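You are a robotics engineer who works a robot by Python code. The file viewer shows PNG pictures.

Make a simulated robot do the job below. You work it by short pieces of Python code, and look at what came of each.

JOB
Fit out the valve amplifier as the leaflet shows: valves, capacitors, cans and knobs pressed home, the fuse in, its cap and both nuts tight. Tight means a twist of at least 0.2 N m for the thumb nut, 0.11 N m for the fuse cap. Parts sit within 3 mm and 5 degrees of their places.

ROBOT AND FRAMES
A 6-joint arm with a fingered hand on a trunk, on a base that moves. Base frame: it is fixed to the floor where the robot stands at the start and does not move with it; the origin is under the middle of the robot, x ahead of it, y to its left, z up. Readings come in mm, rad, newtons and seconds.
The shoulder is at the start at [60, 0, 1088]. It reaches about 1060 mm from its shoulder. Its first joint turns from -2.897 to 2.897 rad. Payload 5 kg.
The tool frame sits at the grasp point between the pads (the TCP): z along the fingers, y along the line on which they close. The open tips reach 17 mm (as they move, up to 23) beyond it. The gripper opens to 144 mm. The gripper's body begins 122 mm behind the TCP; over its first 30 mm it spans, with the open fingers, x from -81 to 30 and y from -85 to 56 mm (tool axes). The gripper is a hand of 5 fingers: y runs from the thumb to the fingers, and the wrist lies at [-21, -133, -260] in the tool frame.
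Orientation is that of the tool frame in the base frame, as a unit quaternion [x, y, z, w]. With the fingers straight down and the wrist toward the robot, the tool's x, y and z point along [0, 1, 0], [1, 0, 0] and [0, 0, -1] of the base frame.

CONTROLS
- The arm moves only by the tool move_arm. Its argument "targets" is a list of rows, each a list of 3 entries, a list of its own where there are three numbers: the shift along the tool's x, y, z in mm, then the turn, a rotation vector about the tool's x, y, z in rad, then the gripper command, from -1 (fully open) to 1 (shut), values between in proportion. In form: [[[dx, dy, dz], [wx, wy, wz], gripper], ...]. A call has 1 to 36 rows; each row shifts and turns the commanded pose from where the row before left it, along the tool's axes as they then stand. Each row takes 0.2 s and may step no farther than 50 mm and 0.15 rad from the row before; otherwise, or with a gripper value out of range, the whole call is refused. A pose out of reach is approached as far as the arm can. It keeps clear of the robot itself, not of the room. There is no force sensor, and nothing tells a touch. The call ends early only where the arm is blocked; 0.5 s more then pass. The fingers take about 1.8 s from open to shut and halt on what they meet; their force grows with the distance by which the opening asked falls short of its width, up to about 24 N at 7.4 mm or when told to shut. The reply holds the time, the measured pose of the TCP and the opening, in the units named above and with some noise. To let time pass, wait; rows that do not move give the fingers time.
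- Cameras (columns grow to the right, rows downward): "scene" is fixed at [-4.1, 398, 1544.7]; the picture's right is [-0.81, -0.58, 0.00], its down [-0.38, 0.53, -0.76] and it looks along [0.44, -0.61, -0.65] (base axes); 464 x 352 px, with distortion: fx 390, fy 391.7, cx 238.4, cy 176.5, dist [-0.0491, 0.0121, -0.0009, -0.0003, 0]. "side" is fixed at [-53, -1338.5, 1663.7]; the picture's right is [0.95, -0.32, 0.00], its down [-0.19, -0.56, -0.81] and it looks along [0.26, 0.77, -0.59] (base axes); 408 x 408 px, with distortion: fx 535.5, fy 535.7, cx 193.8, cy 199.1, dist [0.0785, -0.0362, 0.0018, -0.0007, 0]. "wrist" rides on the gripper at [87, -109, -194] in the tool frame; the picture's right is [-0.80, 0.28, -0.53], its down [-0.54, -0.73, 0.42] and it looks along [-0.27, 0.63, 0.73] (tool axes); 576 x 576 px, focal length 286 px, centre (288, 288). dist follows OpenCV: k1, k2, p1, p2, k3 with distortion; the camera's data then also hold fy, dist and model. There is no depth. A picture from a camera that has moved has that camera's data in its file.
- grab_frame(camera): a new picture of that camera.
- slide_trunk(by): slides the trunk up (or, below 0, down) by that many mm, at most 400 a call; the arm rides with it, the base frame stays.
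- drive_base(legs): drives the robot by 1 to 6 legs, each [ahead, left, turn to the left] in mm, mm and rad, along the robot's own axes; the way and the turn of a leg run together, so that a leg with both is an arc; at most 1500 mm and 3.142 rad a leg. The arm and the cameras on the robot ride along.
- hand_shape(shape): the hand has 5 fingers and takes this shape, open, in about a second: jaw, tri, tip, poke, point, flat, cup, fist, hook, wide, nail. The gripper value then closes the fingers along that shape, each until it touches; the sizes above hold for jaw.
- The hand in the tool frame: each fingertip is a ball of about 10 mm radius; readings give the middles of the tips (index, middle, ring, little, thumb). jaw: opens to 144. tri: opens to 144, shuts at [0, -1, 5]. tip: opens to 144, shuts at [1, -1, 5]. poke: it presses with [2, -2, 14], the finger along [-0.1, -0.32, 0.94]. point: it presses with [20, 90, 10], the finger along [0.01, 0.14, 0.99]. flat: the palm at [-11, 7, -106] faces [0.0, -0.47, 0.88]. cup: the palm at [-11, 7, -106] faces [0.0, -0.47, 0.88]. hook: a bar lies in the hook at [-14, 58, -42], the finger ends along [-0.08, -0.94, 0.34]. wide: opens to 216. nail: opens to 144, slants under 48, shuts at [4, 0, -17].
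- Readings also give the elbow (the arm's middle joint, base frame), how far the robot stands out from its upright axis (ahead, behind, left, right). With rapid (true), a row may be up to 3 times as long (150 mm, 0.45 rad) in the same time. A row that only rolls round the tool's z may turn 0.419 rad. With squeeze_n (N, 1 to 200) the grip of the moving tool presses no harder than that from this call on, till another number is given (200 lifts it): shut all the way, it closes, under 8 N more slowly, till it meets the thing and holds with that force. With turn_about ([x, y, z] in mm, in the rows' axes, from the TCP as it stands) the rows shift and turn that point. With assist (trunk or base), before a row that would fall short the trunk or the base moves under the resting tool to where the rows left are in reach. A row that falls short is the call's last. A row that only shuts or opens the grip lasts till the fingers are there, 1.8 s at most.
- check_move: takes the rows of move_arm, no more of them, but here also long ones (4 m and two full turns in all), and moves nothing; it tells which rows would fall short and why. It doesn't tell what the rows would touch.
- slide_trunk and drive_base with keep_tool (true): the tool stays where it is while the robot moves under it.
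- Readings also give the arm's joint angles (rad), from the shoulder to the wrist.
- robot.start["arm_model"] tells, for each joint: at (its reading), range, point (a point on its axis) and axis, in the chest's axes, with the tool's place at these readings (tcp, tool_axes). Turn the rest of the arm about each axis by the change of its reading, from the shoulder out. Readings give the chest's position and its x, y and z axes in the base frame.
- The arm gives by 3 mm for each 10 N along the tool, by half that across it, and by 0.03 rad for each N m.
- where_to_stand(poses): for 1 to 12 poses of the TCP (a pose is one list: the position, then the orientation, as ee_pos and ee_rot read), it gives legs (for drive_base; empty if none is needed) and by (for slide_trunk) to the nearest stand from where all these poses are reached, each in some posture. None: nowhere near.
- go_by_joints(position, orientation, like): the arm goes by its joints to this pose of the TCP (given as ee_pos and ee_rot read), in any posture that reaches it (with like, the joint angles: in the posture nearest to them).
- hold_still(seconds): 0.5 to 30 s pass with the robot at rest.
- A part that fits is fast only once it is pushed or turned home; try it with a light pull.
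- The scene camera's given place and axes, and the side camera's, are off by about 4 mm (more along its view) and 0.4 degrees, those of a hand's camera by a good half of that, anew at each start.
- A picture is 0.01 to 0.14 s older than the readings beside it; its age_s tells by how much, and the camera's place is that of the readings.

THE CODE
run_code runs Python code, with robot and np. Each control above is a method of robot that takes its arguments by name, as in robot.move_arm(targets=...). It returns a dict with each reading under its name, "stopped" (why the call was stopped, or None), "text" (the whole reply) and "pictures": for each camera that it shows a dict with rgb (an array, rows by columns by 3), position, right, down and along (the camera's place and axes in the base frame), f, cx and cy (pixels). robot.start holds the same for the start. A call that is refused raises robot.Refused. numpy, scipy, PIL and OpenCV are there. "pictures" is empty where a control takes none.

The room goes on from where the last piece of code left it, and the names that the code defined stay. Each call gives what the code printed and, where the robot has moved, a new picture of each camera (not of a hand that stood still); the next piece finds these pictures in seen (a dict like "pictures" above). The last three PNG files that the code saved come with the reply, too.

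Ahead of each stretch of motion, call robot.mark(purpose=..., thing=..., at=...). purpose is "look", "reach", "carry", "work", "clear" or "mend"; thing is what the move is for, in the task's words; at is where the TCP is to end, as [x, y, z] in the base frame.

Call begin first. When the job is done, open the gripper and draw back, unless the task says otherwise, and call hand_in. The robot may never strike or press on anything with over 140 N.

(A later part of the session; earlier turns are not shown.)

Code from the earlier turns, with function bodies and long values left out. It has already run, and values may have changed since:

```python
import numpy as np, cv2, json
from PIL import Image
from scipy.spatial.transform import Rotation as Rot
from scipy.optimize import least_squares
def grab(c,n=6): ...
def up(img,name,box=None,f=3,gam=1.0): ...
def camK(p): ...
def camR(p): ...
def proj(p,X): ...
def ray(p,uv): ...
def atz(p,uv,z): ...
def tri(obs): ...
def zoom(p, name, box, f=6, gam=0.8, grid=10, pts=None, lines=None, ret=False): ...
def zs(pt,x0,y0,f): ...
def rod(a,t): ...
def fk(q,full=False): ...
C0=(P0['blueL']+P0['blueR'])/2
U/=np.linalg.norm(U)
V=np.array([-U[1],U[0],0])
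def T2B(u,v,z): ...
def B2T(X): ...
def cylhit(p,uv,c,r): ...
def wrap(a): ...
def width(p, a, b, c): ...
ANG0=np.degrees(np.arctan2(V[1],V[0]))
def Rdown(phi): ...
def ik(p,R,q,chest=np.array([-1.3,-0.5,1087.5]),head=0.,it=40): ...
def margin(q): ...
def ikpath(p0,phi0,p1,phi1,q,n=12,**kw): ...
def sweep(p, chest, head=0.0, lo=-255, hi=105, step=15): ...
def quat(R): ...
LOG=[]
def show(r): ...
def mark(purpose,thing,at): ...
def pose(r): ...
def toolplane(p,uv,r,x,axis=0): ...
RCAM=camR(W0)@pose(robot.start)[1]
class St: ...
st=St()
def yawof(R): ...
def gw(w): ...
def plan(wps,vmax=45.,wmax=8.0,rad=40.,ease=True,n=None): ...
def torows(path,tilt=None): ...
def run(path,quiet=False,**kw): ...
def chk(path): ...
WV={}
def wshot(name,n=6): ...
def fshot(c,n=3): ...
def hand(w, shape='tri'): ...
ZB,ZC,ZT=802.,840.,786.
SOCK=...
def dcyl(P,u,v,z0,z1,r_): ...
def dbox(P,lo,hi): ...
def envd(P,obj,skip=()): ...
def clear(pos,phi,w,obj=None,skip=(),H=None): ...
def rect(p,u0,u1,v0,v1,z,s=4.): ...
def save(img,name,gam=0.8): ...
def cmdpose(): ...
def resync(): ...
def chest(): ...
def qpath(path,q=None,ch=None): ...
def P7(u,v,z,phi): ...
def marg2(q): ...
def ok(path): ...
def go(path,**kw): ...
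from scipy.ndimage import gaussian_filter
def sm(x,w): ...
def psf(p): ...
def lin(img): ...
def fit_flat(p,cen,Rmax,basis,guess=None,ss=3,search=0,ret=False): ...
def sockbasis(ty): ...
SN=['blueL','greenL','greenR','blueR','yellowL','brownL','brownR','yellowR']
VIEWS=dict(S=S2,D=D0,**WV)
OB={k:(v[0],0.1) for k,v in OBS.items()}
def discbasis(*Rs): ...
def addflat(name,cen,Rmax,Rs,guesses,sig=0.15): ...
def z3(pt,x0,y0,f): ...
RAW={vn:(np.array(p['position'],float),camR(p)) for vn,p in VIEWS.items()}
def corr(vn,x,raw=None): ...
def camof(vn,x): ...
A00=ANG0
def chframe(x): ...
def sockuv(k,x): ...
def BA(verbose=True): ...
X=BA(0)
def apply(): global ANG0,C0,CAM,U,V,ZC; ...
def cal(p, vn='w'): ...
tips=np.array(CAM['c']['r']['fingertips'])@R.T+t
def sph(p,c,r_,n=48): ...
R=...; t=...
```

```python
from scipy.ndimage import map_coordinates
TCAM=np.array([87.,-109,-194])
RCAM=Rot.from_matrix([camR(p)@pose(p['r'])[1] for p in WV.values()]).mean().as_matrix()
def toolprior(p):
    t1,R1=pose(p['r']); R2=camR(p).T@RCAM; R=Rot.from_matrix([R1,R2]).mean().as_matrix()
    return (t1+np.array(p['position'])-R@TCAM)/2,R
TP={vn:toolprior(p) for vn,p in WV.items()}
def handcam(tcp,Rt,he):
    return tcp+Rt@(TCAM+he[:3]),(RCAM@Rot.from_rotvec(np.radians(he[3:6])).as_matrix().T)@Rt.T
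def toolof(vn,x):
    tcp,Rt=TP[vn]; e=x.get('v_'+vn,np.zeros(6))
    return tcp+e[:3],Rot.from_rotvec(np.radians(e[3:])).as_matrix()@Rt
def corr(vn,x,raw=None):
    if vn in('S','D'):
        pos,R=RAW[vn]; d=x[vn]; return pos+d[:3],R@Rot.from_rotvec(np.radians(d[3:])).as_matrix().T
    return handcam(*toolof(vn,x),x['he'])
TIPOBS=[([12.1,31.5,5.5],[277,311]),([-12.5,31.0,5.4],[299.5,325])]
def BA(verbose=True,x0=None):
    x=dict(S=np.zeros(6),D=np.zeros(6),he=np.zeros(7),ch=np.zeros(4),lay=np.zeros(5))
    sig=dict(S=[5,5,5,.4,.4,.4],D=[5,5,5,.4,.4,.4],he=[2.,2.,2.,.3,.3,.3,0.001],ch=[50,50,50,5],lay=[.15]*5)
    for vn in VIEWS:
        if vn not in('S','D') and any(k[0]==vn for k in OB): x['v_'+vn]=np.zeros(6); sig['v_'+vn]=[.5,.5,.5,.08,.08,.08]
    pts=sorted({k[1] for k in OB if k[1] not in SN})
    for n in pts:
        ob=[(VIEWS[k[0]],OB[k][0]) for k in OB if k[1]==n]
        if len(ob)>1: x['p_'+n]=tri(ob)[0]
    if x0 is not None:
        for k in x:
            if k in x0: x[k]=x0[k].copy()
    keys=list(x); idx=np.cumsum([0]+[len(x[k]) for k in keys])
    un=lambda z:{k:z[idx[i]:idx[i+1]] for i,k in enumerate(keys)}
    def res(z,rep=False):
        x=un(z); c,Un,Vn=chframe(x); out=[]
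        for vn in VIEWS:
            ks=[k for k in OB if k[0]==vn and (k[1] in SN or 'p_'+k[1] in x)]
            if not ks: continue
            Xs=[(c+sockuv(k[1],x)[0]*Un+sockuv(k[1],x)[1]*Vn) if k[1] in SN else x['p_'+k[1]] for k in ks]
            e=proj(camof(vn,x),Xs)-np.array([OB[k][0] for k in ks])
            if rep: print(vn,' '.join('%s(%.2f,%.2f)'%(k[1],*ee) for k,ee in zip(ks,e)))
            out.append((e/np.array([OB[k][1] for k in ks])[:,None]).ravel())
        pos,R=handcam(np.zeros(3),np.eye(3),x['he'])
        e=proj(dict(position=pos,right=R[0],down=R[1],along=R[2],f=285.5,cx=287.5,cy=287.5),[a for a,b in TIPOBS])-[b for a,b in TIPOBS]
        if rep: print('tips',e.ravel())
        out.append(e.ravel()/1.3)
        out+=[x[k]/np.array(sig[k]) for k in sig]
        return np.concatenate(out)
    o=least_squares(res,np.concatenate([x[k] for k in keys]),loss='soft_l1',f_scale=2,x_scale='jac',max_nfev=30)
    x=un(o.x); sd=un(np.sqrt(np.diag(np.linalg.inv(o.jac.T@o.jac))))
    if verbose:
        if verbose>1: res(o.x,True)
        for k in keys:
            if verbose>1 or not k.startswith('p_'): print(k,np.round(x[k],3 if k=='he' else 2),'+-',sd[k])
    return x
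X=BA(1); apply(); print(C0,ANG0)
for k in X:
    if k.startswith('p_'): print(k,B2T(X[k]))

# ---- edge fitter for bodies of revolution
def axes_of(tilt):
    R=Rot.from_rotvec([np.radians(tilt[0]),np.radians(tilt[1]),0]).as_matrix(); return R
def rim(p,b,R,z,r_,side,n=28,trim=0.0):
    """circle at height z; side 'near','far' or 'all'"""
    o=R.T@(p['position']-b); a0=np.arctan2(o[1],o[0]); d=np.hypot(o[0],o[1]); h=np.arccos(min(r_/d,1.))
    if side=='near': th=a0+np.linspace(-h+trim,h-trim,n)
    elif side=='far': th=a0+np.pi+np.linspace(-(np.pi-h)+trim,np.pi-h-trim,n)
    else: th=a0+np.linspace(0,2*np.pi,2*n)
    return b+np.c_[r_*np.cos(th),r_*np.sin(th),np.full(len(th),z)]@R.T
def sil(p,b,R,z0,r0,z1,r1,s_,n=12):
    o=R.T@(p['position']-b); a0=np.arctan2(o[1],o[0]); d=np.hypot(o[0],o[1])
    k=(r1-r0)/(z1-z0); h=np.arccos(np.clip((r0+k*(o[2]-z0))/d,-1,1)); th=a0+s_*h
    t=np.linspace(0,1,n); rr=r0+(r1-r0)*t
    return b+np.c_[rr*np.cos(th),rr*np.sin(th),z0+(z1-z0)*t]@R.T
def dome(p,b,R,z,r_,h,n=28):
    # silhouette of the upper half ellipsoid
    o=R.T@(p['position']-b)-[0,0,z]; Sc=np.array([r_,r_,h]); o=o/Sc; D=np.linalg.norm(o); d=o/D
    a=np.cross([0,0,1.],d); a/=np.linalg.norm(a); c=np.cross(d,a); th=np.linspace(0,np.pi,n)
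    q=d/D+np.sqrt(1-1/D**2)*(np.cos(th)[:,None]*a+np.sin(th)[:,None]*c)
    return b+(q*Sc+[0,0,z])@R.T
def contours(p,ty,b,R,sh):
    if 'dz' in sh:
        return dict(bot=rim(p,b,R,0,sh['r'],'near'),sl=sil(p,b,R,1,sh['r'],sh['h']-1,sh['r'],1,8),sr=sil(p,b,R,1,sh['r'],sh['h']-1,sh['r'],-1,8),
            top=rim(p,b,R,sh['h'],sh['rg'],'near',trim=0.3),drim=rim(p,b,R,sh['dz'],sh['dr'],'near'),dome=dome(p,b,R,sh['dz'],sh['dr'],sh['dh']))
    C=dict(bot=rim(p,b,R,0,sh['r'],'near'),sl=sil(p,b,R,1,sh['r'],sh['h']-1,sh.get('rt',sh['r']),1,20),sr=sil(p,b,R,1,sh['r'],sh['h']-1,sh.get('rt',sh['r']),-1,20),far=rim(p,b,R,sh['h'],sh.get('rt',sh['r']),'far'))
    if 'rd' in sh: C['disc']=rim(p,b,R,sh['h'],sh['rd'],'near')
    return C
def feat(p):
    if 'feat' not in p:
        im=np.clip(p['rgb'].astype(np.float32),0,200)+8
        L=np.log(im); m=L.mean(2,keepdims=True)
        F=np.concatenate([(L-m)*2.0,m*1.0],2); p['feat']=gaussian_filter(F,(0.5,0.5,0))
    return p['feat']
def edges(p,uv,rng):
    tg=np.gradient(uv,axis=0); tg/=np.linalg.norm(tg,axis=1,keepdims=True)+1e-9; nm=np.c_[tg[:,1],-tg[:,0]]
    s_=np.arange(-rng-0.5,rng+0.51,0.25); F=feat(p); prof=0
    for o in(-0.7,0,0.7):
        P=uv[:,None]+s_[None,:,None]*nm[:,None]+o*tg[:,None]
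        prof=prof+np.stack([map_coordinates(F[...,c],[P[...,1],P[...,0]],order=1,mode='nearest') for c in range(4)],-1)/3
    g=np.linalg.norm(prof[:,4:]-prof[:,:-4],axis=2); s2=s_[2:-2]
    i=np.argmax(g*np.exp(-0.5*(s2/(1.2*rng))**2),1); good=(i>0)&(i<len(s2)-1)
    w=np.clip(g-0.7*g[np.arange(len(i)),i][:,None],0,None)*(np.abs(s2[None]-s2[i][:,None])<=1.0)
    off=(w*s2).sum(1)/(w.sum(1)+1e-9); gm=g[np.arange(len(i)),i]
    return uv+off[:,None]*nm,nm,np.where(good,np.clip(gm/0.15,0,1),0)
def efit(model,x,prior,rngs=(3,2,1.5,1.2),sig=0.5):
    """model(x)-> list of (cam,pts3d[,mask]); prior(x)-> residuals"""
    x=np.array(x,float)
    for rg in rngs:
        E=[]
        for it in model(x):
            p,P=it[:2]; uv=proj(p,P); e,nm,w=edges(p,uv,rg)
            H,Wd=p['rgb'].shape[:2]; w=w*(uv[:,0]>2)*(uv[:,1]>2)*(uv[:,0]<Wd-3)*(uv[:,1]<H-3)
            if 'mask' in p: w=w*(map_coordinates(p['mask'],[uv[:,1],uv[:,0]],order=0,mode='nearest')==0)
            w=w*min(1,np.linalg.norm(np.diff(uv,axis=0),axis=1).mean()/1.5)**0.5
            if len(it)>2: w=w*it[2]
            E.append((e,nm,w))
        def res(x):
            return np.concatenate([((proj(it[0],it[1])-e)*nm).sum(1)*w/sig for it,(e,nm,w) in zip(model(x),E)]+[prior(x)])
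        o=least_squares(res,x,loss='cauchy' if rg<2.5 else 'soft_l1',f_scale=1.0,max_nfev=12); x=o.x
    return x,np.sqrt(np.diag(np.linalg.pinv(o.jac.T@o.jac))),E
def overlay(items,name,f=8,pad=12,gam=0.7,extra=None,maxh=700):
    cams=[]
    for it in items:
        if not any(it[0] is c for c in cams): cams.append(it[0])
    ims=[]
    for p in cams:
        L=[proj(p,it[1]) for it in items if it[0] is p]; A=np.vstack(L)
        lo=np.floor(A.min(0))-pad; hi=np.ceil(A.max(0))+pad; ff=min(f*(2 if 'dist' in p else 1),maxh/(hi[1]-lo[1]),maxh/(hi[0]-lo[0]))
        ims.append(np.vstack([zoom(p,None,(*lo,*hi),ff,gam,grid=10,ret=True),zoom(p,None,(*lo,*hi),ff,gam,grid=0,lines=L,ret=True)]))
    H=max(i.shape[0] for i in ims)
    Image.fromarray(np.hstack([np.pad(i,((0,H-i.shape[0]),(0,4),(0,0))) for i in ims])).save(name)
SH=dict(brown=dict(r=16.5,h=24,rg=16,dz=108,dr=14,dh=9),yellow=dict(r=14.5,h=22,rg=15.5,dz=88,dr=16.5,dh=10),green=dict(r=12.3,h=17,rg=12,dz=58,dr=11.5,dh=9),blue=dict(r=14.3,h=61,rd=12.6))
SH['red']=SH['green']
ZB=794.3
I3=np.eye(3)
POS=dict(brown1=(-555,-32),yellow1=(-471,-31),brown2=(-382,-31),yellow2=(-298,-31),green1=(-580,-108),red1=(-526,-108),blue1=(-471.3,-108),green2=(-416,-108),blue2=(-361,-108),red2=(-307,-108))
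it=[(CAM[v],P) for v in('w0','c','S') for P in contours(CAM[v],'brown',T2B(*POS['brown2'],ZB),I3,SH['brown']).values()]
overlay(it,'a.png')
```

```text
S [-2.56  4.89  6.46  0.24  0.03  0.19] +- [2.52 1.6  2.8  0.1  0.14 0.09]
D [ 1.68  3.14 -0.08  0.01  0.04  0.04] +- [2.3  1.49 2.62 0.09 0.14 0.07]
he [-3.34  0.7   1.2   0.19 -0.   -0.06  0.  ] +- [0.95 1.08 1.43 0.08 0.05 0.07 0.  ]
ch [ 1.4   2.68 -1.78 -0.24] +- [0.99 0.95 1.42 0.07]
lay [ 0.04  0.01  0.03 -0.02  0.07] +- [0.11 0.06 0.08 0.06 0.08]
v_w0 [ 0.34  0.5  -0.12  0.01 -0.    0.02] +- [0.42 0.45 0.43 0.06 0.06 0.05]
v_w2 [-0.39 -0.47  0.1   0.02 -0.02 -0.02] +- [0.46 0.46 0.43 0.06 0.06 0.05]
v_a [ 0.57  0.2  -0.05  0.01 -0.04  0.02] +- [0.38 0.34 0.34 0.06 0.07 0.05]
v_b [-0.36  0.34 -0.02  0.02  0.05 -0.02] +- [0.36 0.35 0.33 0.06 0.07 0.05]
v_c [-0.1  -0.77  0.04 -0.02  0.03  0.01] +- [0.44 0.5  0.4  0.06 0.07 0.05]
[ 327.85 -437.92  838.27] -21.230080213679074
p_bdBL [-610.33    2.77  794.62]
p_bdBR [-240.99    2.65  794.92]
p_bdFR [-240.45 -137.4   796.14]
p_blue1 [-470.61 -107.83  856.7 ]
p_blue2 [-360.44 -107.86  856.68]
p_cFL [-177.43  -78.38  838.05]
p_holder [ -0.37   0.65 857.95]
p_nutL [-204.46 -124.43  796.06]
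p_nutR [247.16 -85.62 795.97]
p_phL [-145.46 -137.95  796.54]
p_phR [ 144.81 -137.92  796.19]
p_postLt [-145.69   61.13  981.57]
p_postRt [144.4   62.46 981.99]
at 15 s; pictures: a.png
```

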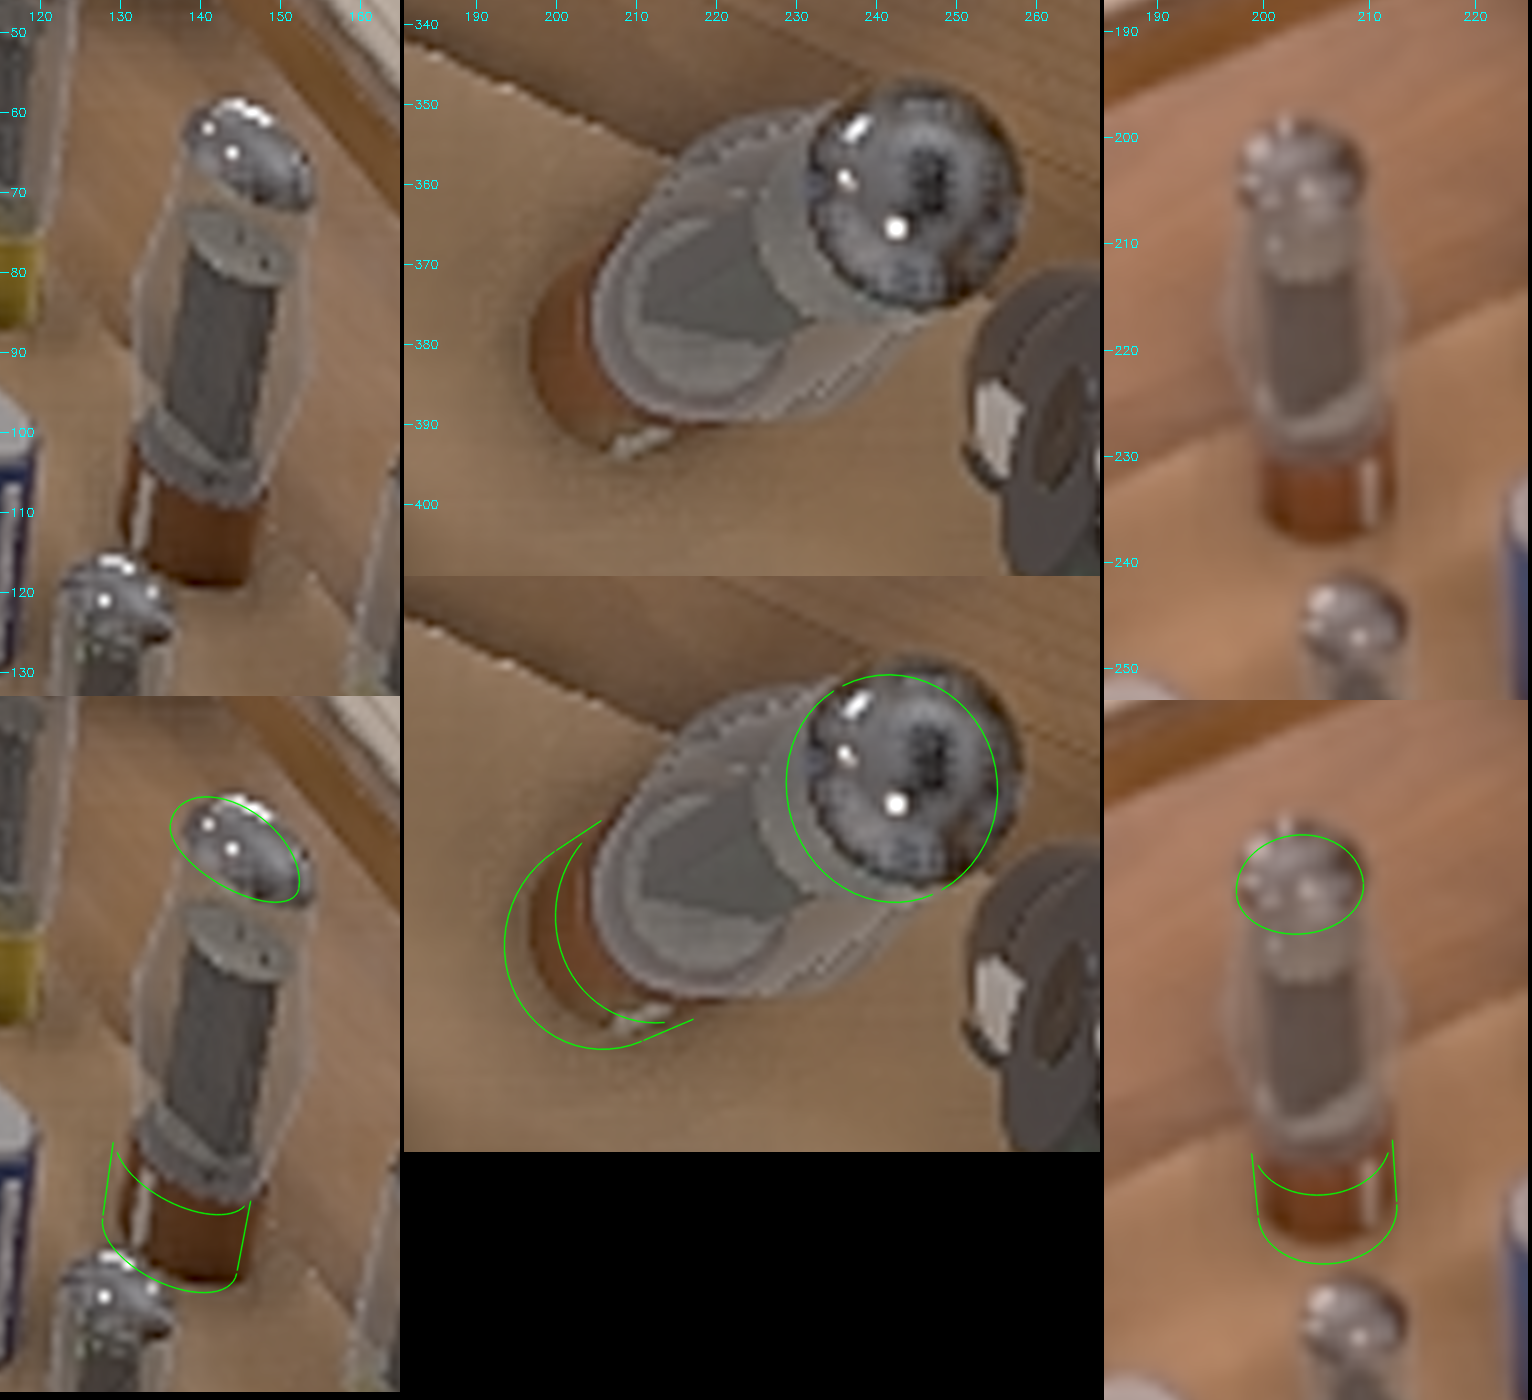

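```python
def contours(p,ty,b,R,sh):
    rt=sh.get('rt',sh['r'])
    if 'dz' in sh:
        return dict(bot=rim(p,b,R,0,sh['r'],'near'),sl=sil(p,b,R,0,sh['r'],sh['h'],rt,1,10)[1:-1],sr=sil(p,b,R,0,sh['r'],sh['h'],rt,-1,10)[1:-1],
            top=rim(p,b,R,sh['h'],sh['rg'],'near',trim=0.3),drim=rim(p,b,R,sh['dz'],sh['dr'],'near'),dome=dome(p,b,R,sh['dz'],sh['dr'],sh['dh']))
    C=dict(bot=rim(p,b,R,0,sh['r'],'near'),sl=sil(p,b,R,1,sh['r'],sh['h']-1,rt,1,20),sr=sil(p,b,R,1,sh['r'],sh['h']-1,rt,-1,20),far=rim(p,b,R,sh['h'],rt,'far'))
    if 'rd' in sh: C['disc']=rim(p,b,R,sh['h'],sh['rd'],'near')
    return C
def fitshape(ty,parts,zb,sh0,sd=2.0,rngs=(3,2,1.5,1.2),zsd=3.):
    keys=list(sh0); names=list(parts)
    x0=np.r_[zb,[sh0[k] for k in keys],np.ravel([POS[n][:2] for n in names])]
    def model(x):
        sh=dict(zip(keys,x[1:])); out=[]
        for i,n in enumerate(names):
            b=T2B(*x[1+len(keys)+2*i:3+len(keys)+2*i],x[0])
            for v in parts[n]: out+=[(CAM[v],P) for P in contours(CAM[v],ty,b,I3,sh).values()]
        return out
    sds=np.r_[zsd,np.full(len(keys),sd),np.full(2*len(names),4.)]
    x,s_,E=efit(model,x0,lambda x:(x-x0)/sds,rngs)
    sh=dict(zip(keys,x[1:])); print(ty,'zb %.2f+-%.2f'%(x[0],s_[0]),{k:round(v,2) for k,v in sh.items()})
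    for i,n in enumerate(names):
        POS[n]=(*x[1+len(keys)+2*i:3+len(keys)+2*i],x[0]); print(n,np.array(POS[n]),s_[1+len(keys)+2*i:3+len(keys)+2*i])
    return sh,model(x)
POS.update(brown2=(-380.5,-29),brown1=(-553,-29),yellow1=(-470,-29),yellow2=(-297,-29))
SH['brown'],it=fitshape('brown',dict(brown2=('w0','c','S'),brown1=('c','S')),798,dict(r=15,rt=16,h=26,rg=15.5,dz=104,dr=14,dh=11))
overlay(it[:18],'a.png'); overlay(it[18:],'b.png')
SH['yellow'],it=fitshape('yellow',dict(yellow1=('w0','c','S'),yellow2=('w0','S')),798,dict(r=13.5,rt=14.5,h=23,rg=15,dz=84,dr=16,dh=13))
overlay(it[:18],'c.png')
```

```text
brown zb 796.88+-0.42 {'r': np.float64(16.07), 'rt': np.float64(15.48), 'h': np.float64(24.74), 'rg': np.float64(14.34), 'dz': np.float64(105.46), 'dr': np.float64(14.18), 'dh': np.float64(9.37)}
brown2 [-380.35  -28.33  796.88] [0.11 0.12]
brown1 [-555.04  -28.3   796.88] [0.11 0.12]
yellow zb 796.23+-0.42 {'r': np.float64(12.65), 'rt': np.float64(14.95), 'h': np.float64(25.79), 'rg': np.float64(14.62), 'dz': np.float64(89.03), 'dr': np.float64(15.67), 'dh': np.float64(13.0)}
yellow1 [-470.17  -29.16  796.23] [0.12 0.13]
yellow2 [-294.17  -29.18  796.23] [0.23 0.26]
at 15 s; pictures: a.png, b.png, c.png
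```

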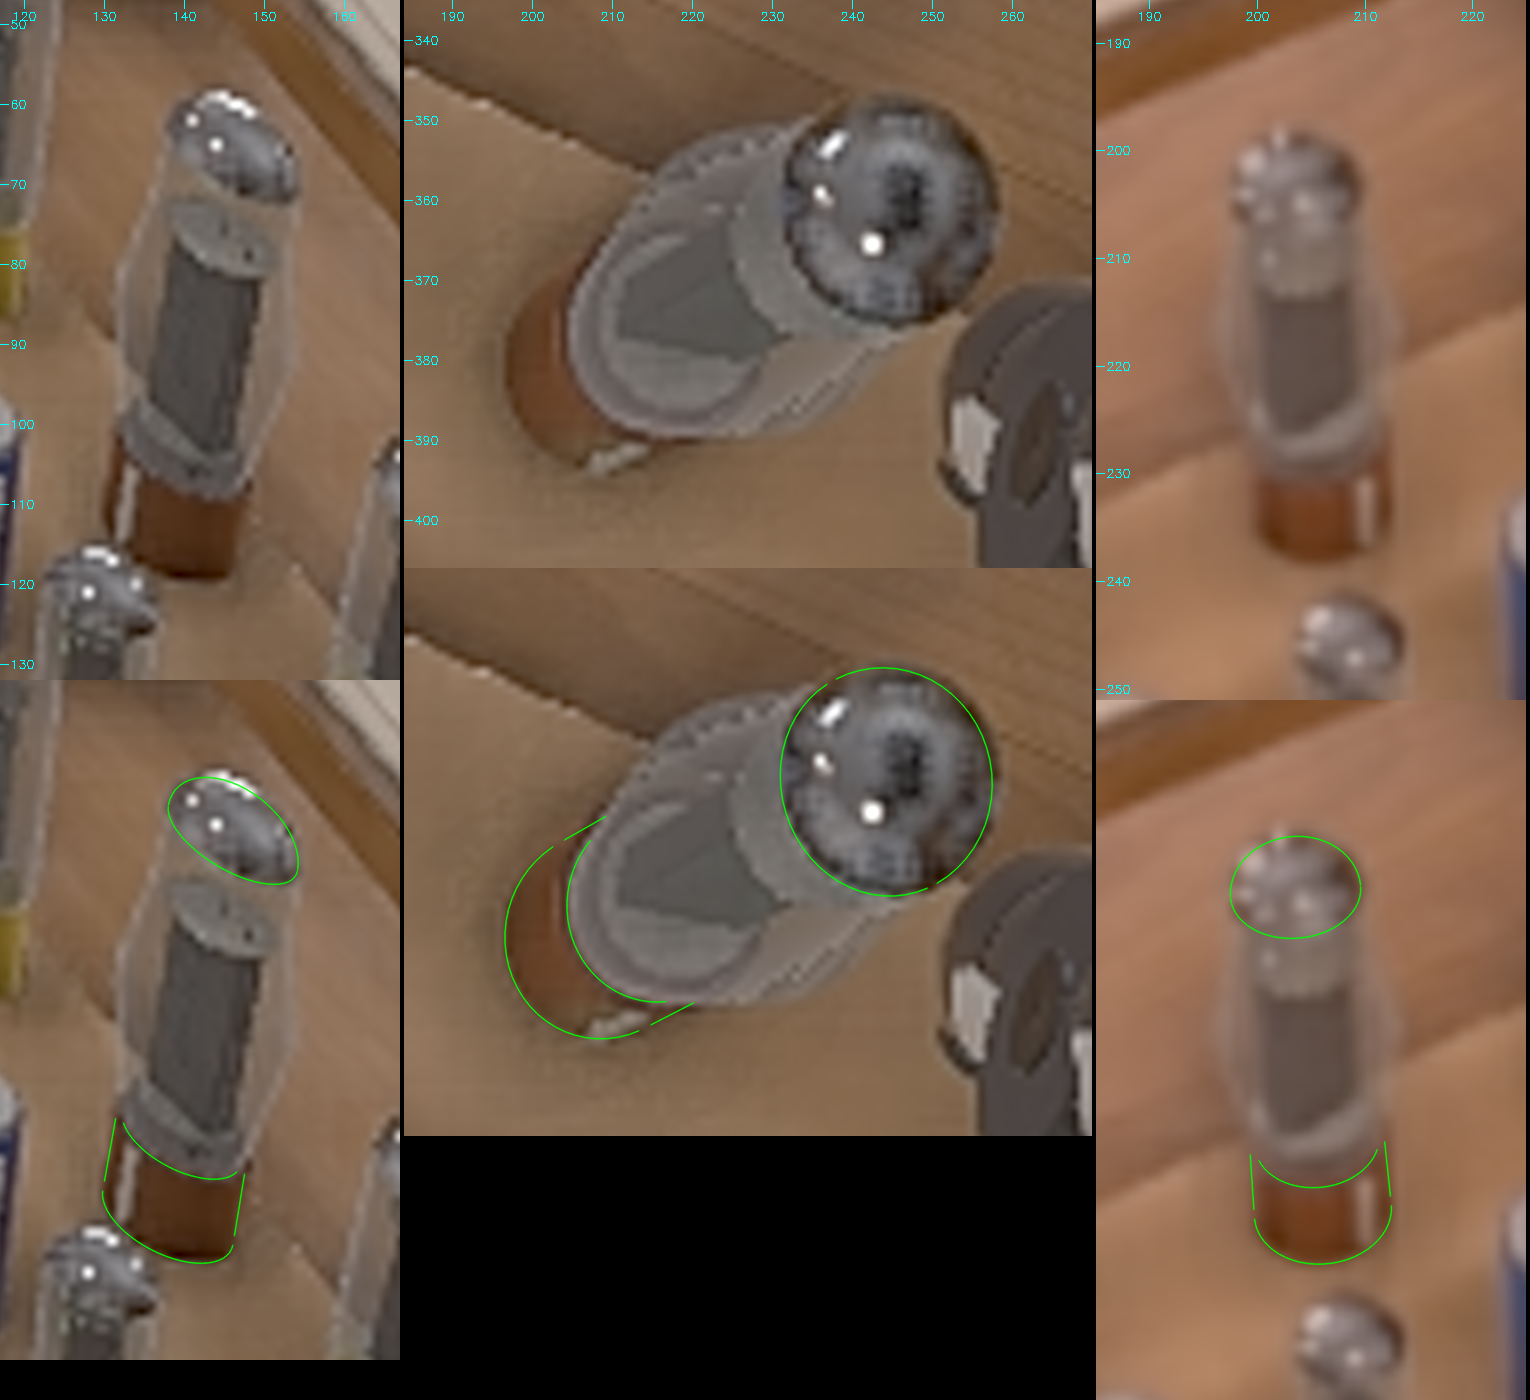

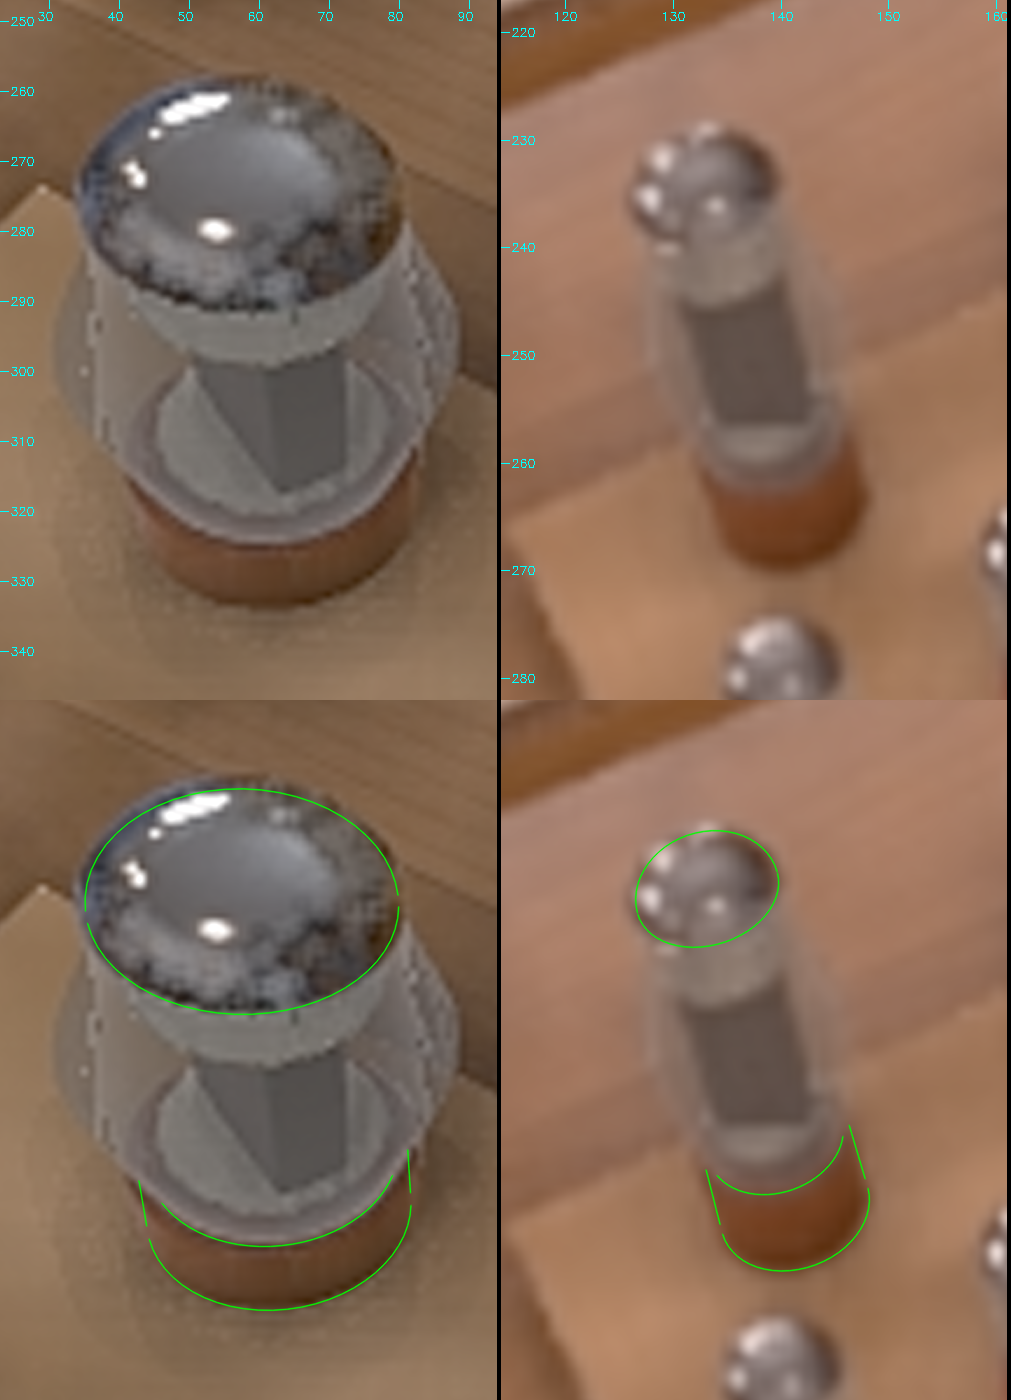

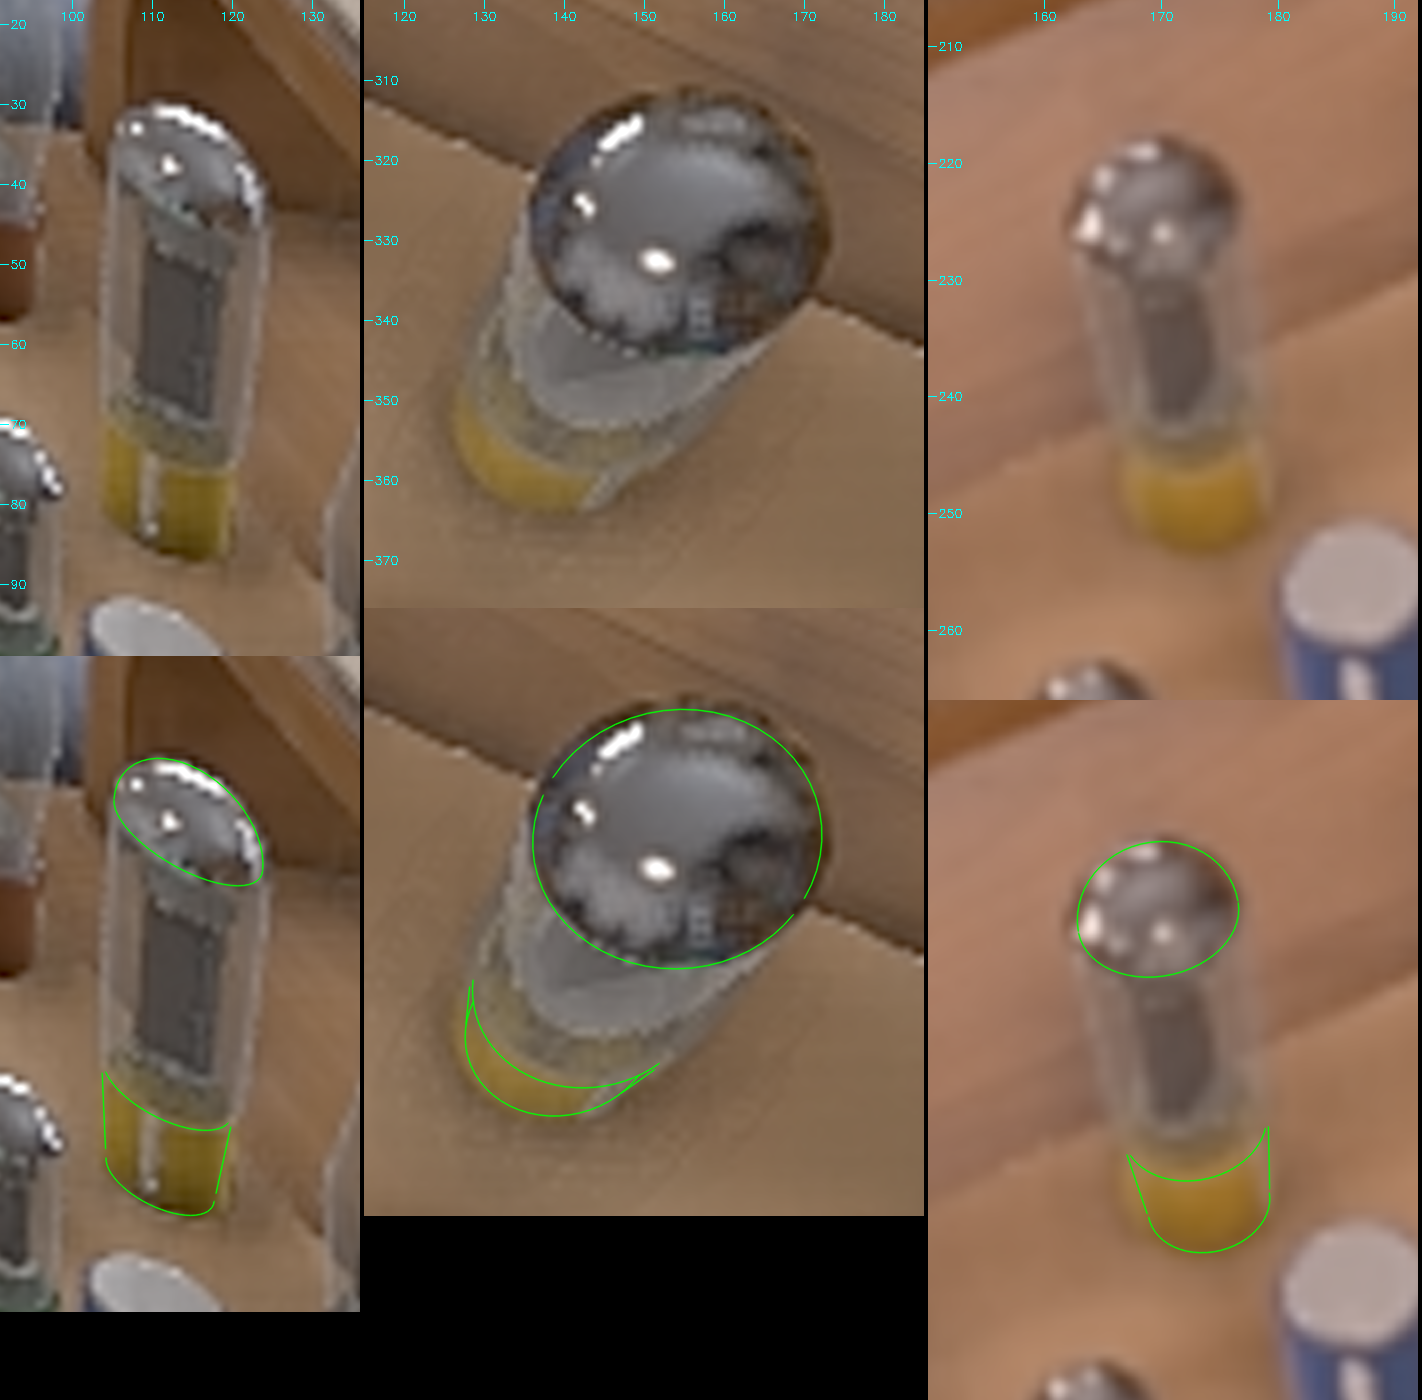

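```python
def feat(p):
    if 'feat' not in p:
        im=np.clip(p['rgb'].astype(np.float32),0,170)/100.; m=im.mean(2,keepdims=True)
        F=np.concatenate([(im-m)*2.5,m*1.0],2); p['feat']=gaussian_filter(F,(0.5,0.5,0))
    return p['feat']
for p in CAM.values(): p.pop('feat',None)
SH['brown'],it=fitshape('brown',dict(brown2=('w0','c','S'),brown1=('c','S')),798,dict(r=16,h=24,rg=14.5,dz=105,dr=14.5,dh=11),sd=1.,rngs=(2,1.5,1.2))
overlay(it[:18],'a.png')
SH['yellow'],it=fitshape('yellow',dict(yellow1=('w0','c','S'),yellow2=('w0','S')),798,dict(r=14,h=24,rg=15,dz=87,dr=16,dh=14),sd=1.,rngs=(2,1.5,1.2))
POS.update(green1=(-579.5,-108),red1=(-525,-108),blue1=(-470.6,-108),green2=(-415.5,-108),blue2=(-360.4,-108),red2=(-305.5,-108))
SH['green'],it=fitshape('green',dict(green2=('w0','c','S'),red2=('w0','c','S'),green1=('w0','S'),red1=('w0','c','S')),798,dict(r=12,h=16,rg=11.5,dz=55,dr=11.5,dh=9),sd=1.5)
SH['red']=SH['green']
overlay(it[:36],'b.png',maxh=420)
SH['blue'],it=fitshape('blue',dict(blue2=('w0','c','S'),blue1=('w0','c','S')),798,dict(r=14,h=59,rd=12.6),sd=1.)
overlay(it,'c.png',maxh=420)
```

```text
brown zb 795.71+-0.46 {'r': np.float64(16.09), 'h': np.float64(26.56), 'rg': np.float64(14.7), 'dz': np.float64(107.02), 'dr': np.float64(14.62), 'dh': np.float64(10.09)}
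brown2 [-380.18  -28.13  795.71] [0.09 0.11]
brown1 [-555.26  -28.01  795.71] [0.09 0.1 ]
yellow zb 797.10+-0.45 {'r': np.float64(13.79), 'h': np.float64(26.09), 'rg': np.float64(14.83), 'dz': np.float64(87.43), 'dr': np.float64(16.03), 'dh': np.float64(12.73)}
yellow1 [-470.48  -28.53  797.1 ] [0.11 0.14]
yellow2 [-294.92  -28.44  797.1 ] [0.21 0.25]
green zb 797.57+-0.20 {'r': np.float64(12.74), 'h': np.float64(17.88), 'rg': np.float64(11.34), 'dz': np.float64(56.54), 'dr': np.float64(11.58), 'dh': np.float64(8.81)}
green2 [-415.06 -108.08  797.57] [0.08 0.08]
red2 [-304.96 -107.86  797.57] [0.1  0.08]
green1 [-580.23 -108.42  797.57] [0.2  0.18]
red1 [-525.36 -107.91  797.57] [0.07 0.07]
blue zb 797.15+-0.25 {'r': np.float64(14.89), 'h': np.float64(58.58), 'rd': np.float64(13.19)}
blue2 [-360.23 -107.83  797.15] [0.09 0.06]
blue1 [-470.41 -107.77  797.15] [0.08 0.08]
at 15 s; pictures: a.png, b.png, c.png
```

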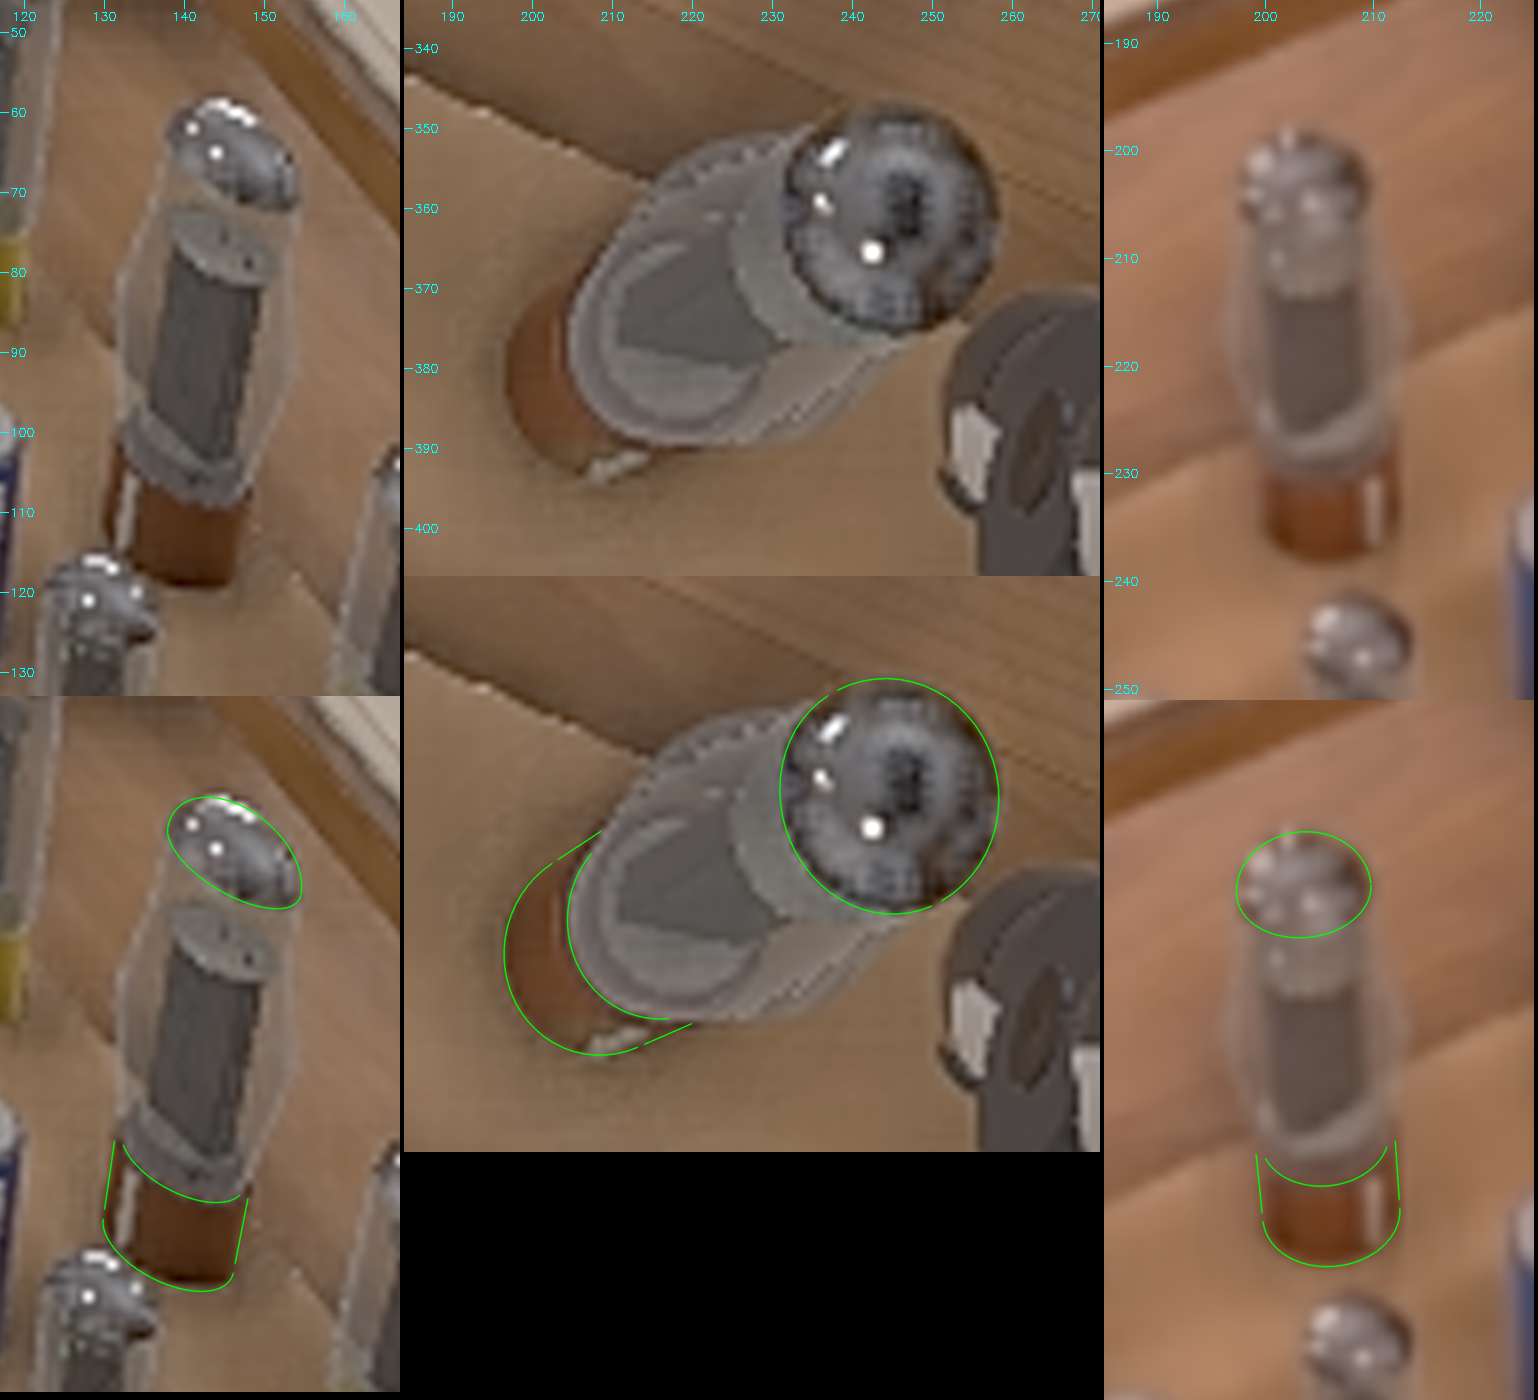

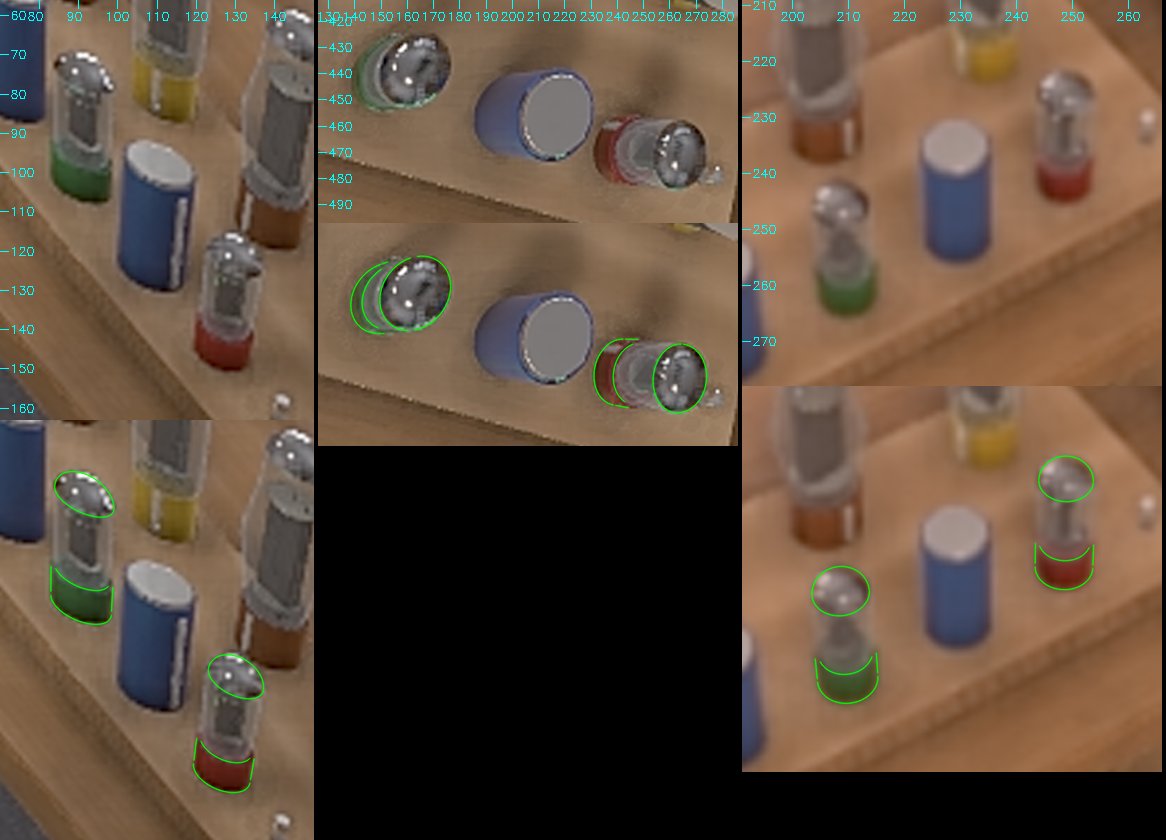

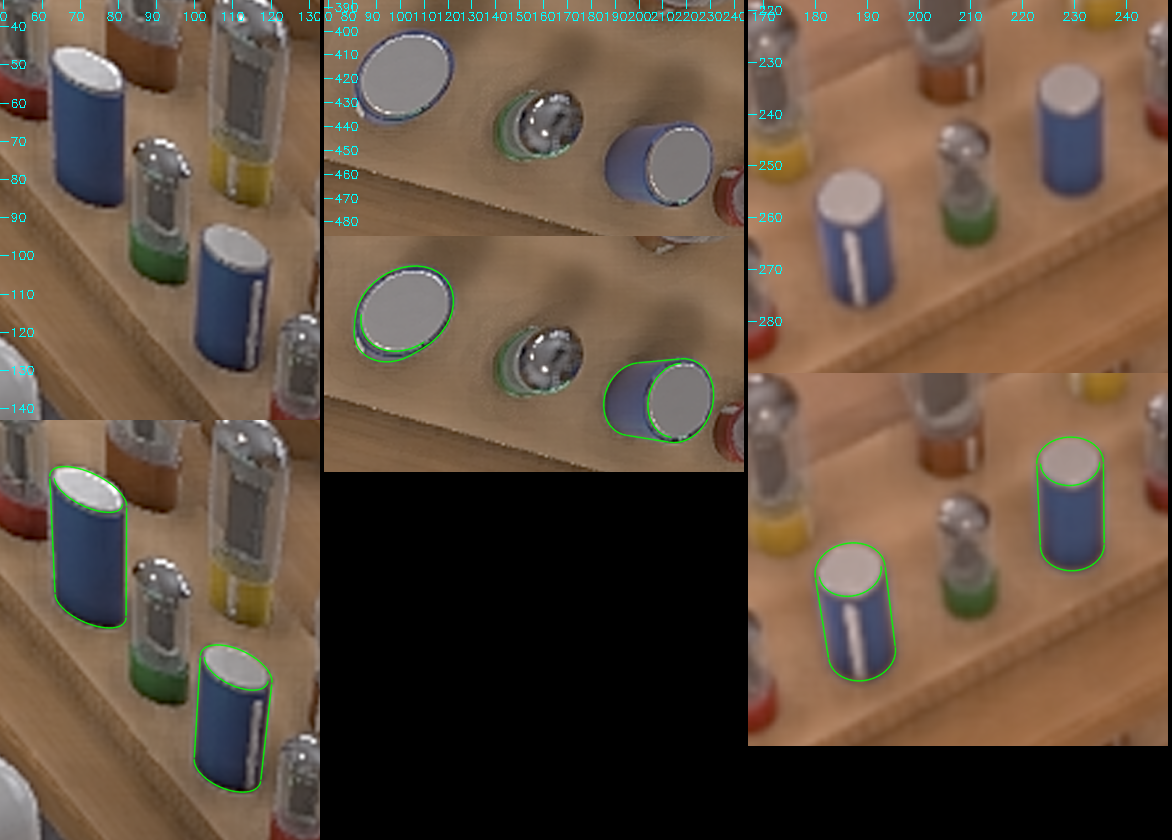

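```python
ZB=796.4
for k,uv in dict(brown1=(-555.2,-28.2),yellow1=(-470.3,-28.2),brown2=(-380.2,-28.2),yellow2=(-295.1,-28.2),green1=(-580.3,-108.1),red1=(-525.3,-108),blue1=(-470.3,-107.9),green2=(-415.2,-107.9),blue2=(-360.2,-107.9),red2=(-305.1,-107.9)).items(): POS[k]=(*uv,ZB)
SH['brown']=dict(r=16,h=26,rg=14.7,dz=106.3,dr=14.6,dh=10.1); SH['yellow']=dict(r=13.9,h=26.6,rg=14.8,dz=88.1,dr=16.05,dh=12.7)
SH['green']=SH['red']=dict(r=12.5,h=19,rg=11.35,dz=57.7,dr=11.6,dh=8.8); SH['blue']=dict(r=14.6,h=59.5,rd=13.1)
STR=dict(brown=(4,20),yellow=(4,19),green=(3,14),red=(3,14),blue=(8,50))
def kdir(k): 
    a=np.radians(np.asarray(k)+ANG0); return np.stack([np.cos(a),np.sin(a),0*a],-1)
def unwrap(p,ty,b,R,dr=0.4):
    o=R.T@(p['position']-b); k0=np.degrees(np.arctan2(o[1],o[0]))-ANG0
    ks=np.round(k0)+np.arange(-95,95.1,0.5); zz=np.linspace(SH[ty]['h'],0,40)
    P=b+((SH[ty]['r']+dr)*kdir(ks)[None]+zz[:,None,None]*np.array([0,0,1.]))@R.T
    m=proj(p,P.reshape(-1,3)).astype(np.float32)
    return ks,zz,cv2.remap(p['rgb'].astype(np.float32),m[:,0].reshape(P.shape[:2]),m[:,1].reshape(P.shape[:2]),cv2.INTER_CUBIC)
def keyang(p,ty,b,R,near=None,span=25):
    ks,zz,im=unwrap(p,ty,b,R); m=(zz>STR[ty][0])&(zz<STR[ty][1])
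    ch={'brown':2,'yellow':2,'green':2,'red':2,'blue':0}[ty]
    pr=im[m][...,ch].mean(0); rid=gaussian_filter(pr,4)-np.minimum(gaussian_filter(pr,30),1e9)
    sel=np.abs(ks-ks[190])<80
    if near is not None: sel&=np.abs(wrap(ks-near))<span
    if not sel.any(): return None,0,0,im
    i=np.argmax(np.where(sel,rid,-1e9)); w=np.clip(rid-0.5*rid[i],0,None)*(np.abs(ks-ks[i])<14)
    return wrap((w*ks).sum()/w.sum()),rid[i],ks[i]-ks[190],im
ims=[]
for k in POS:
    ty=k[:-1]; row=[]
    for v in('S','w0','c','D'):
        a,s_,off,im=keyang(CAM[v],ty,T2B(*POS[k]),I3)
        print(k,v,'%.1f'%a,'str %.0f off %.0f'%(s_,off),end=' | '); row.append(np.pad(np.repeat(im,2,0),((0,4),(0,4),(0,0))))
    print(); ims.append(np.hstack(row))
save(np.vstack(ims),'a.png')
```

```text
brown1 S -107.6 str 4 off 80 | brown1 w0 -37.8 str 4 off 80 | brown1 c 139.4 str 9 off -78 | brown1 D -44.9 str 14 off 45 | 
yellow1 S -137.8 str 6 off 60 | yellow1 w0 -141.3 str 32 off -16 | yellow1 c -141.0 str 19 off 39 | yellow1 D -44.7 str 4 off 44 | 
brown2 S -169.3 str 25 off 36 | brown2 w0 -172.9 str 45 off -42 | brown2 c -168.7 str 31 off 52 | brown2 D -134.3 str 3 off -44 | 
yellow2 S 95.2 str 11 off -53 | yellow2 w0 -57.4 str 4 off 76 | yellow2 c -164.4 str 6 off 74 | yellow2 D -172.0 str 2 off -80 | 
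green1 S -113.9 str 5 off 74 | green1 w0 -112.1 str 39 off 7 | code30:23: RuntimeWarning: invalid value encountered in scalar divide
  return wrap((w*ks).sum()/w.sum()),rid[i],ks[i]-ks[190],im
green1 c nan str 0 off -80 | green1 D -67.2 str 8 off 22 | 
red1 S 84.1 str 3 off -80 | red1 w0 -53.1 str 24 off 66 | red1 c 171.5 str 15 off -72 | red1 D -79.6 str 26 off 8 | 
blue1 S 149.7 str 58 off -10 | blue1 w0 -38.2 str 14 off 80 | blue1 c 149.2 str 49 off -28 | blue1 D -69.0 str 15 off 18 | 
green2 S 72.2 str 3 off -80 | green2 w0 -38.6 str 5 off 80 | green2 c 177.9 str 18 off 62 | green2 D -95.1 str 10 off -8 | 
blue2 S -130.3 str 8 off 80 | blue2 w0 -84.4 str 35 off 42 | blue2 c -176.8 str 5 off 80 | blue2 D -71.9 str 9 off 15 | 
red2 S -135.1 str 4 off 80 | red2 w0 146.0 str 6 off -80 | red2 c 58.4 str 38 off -40 | red2 D -167.5 str 3 off -80 |
at 15 s; pictures: a.png
```

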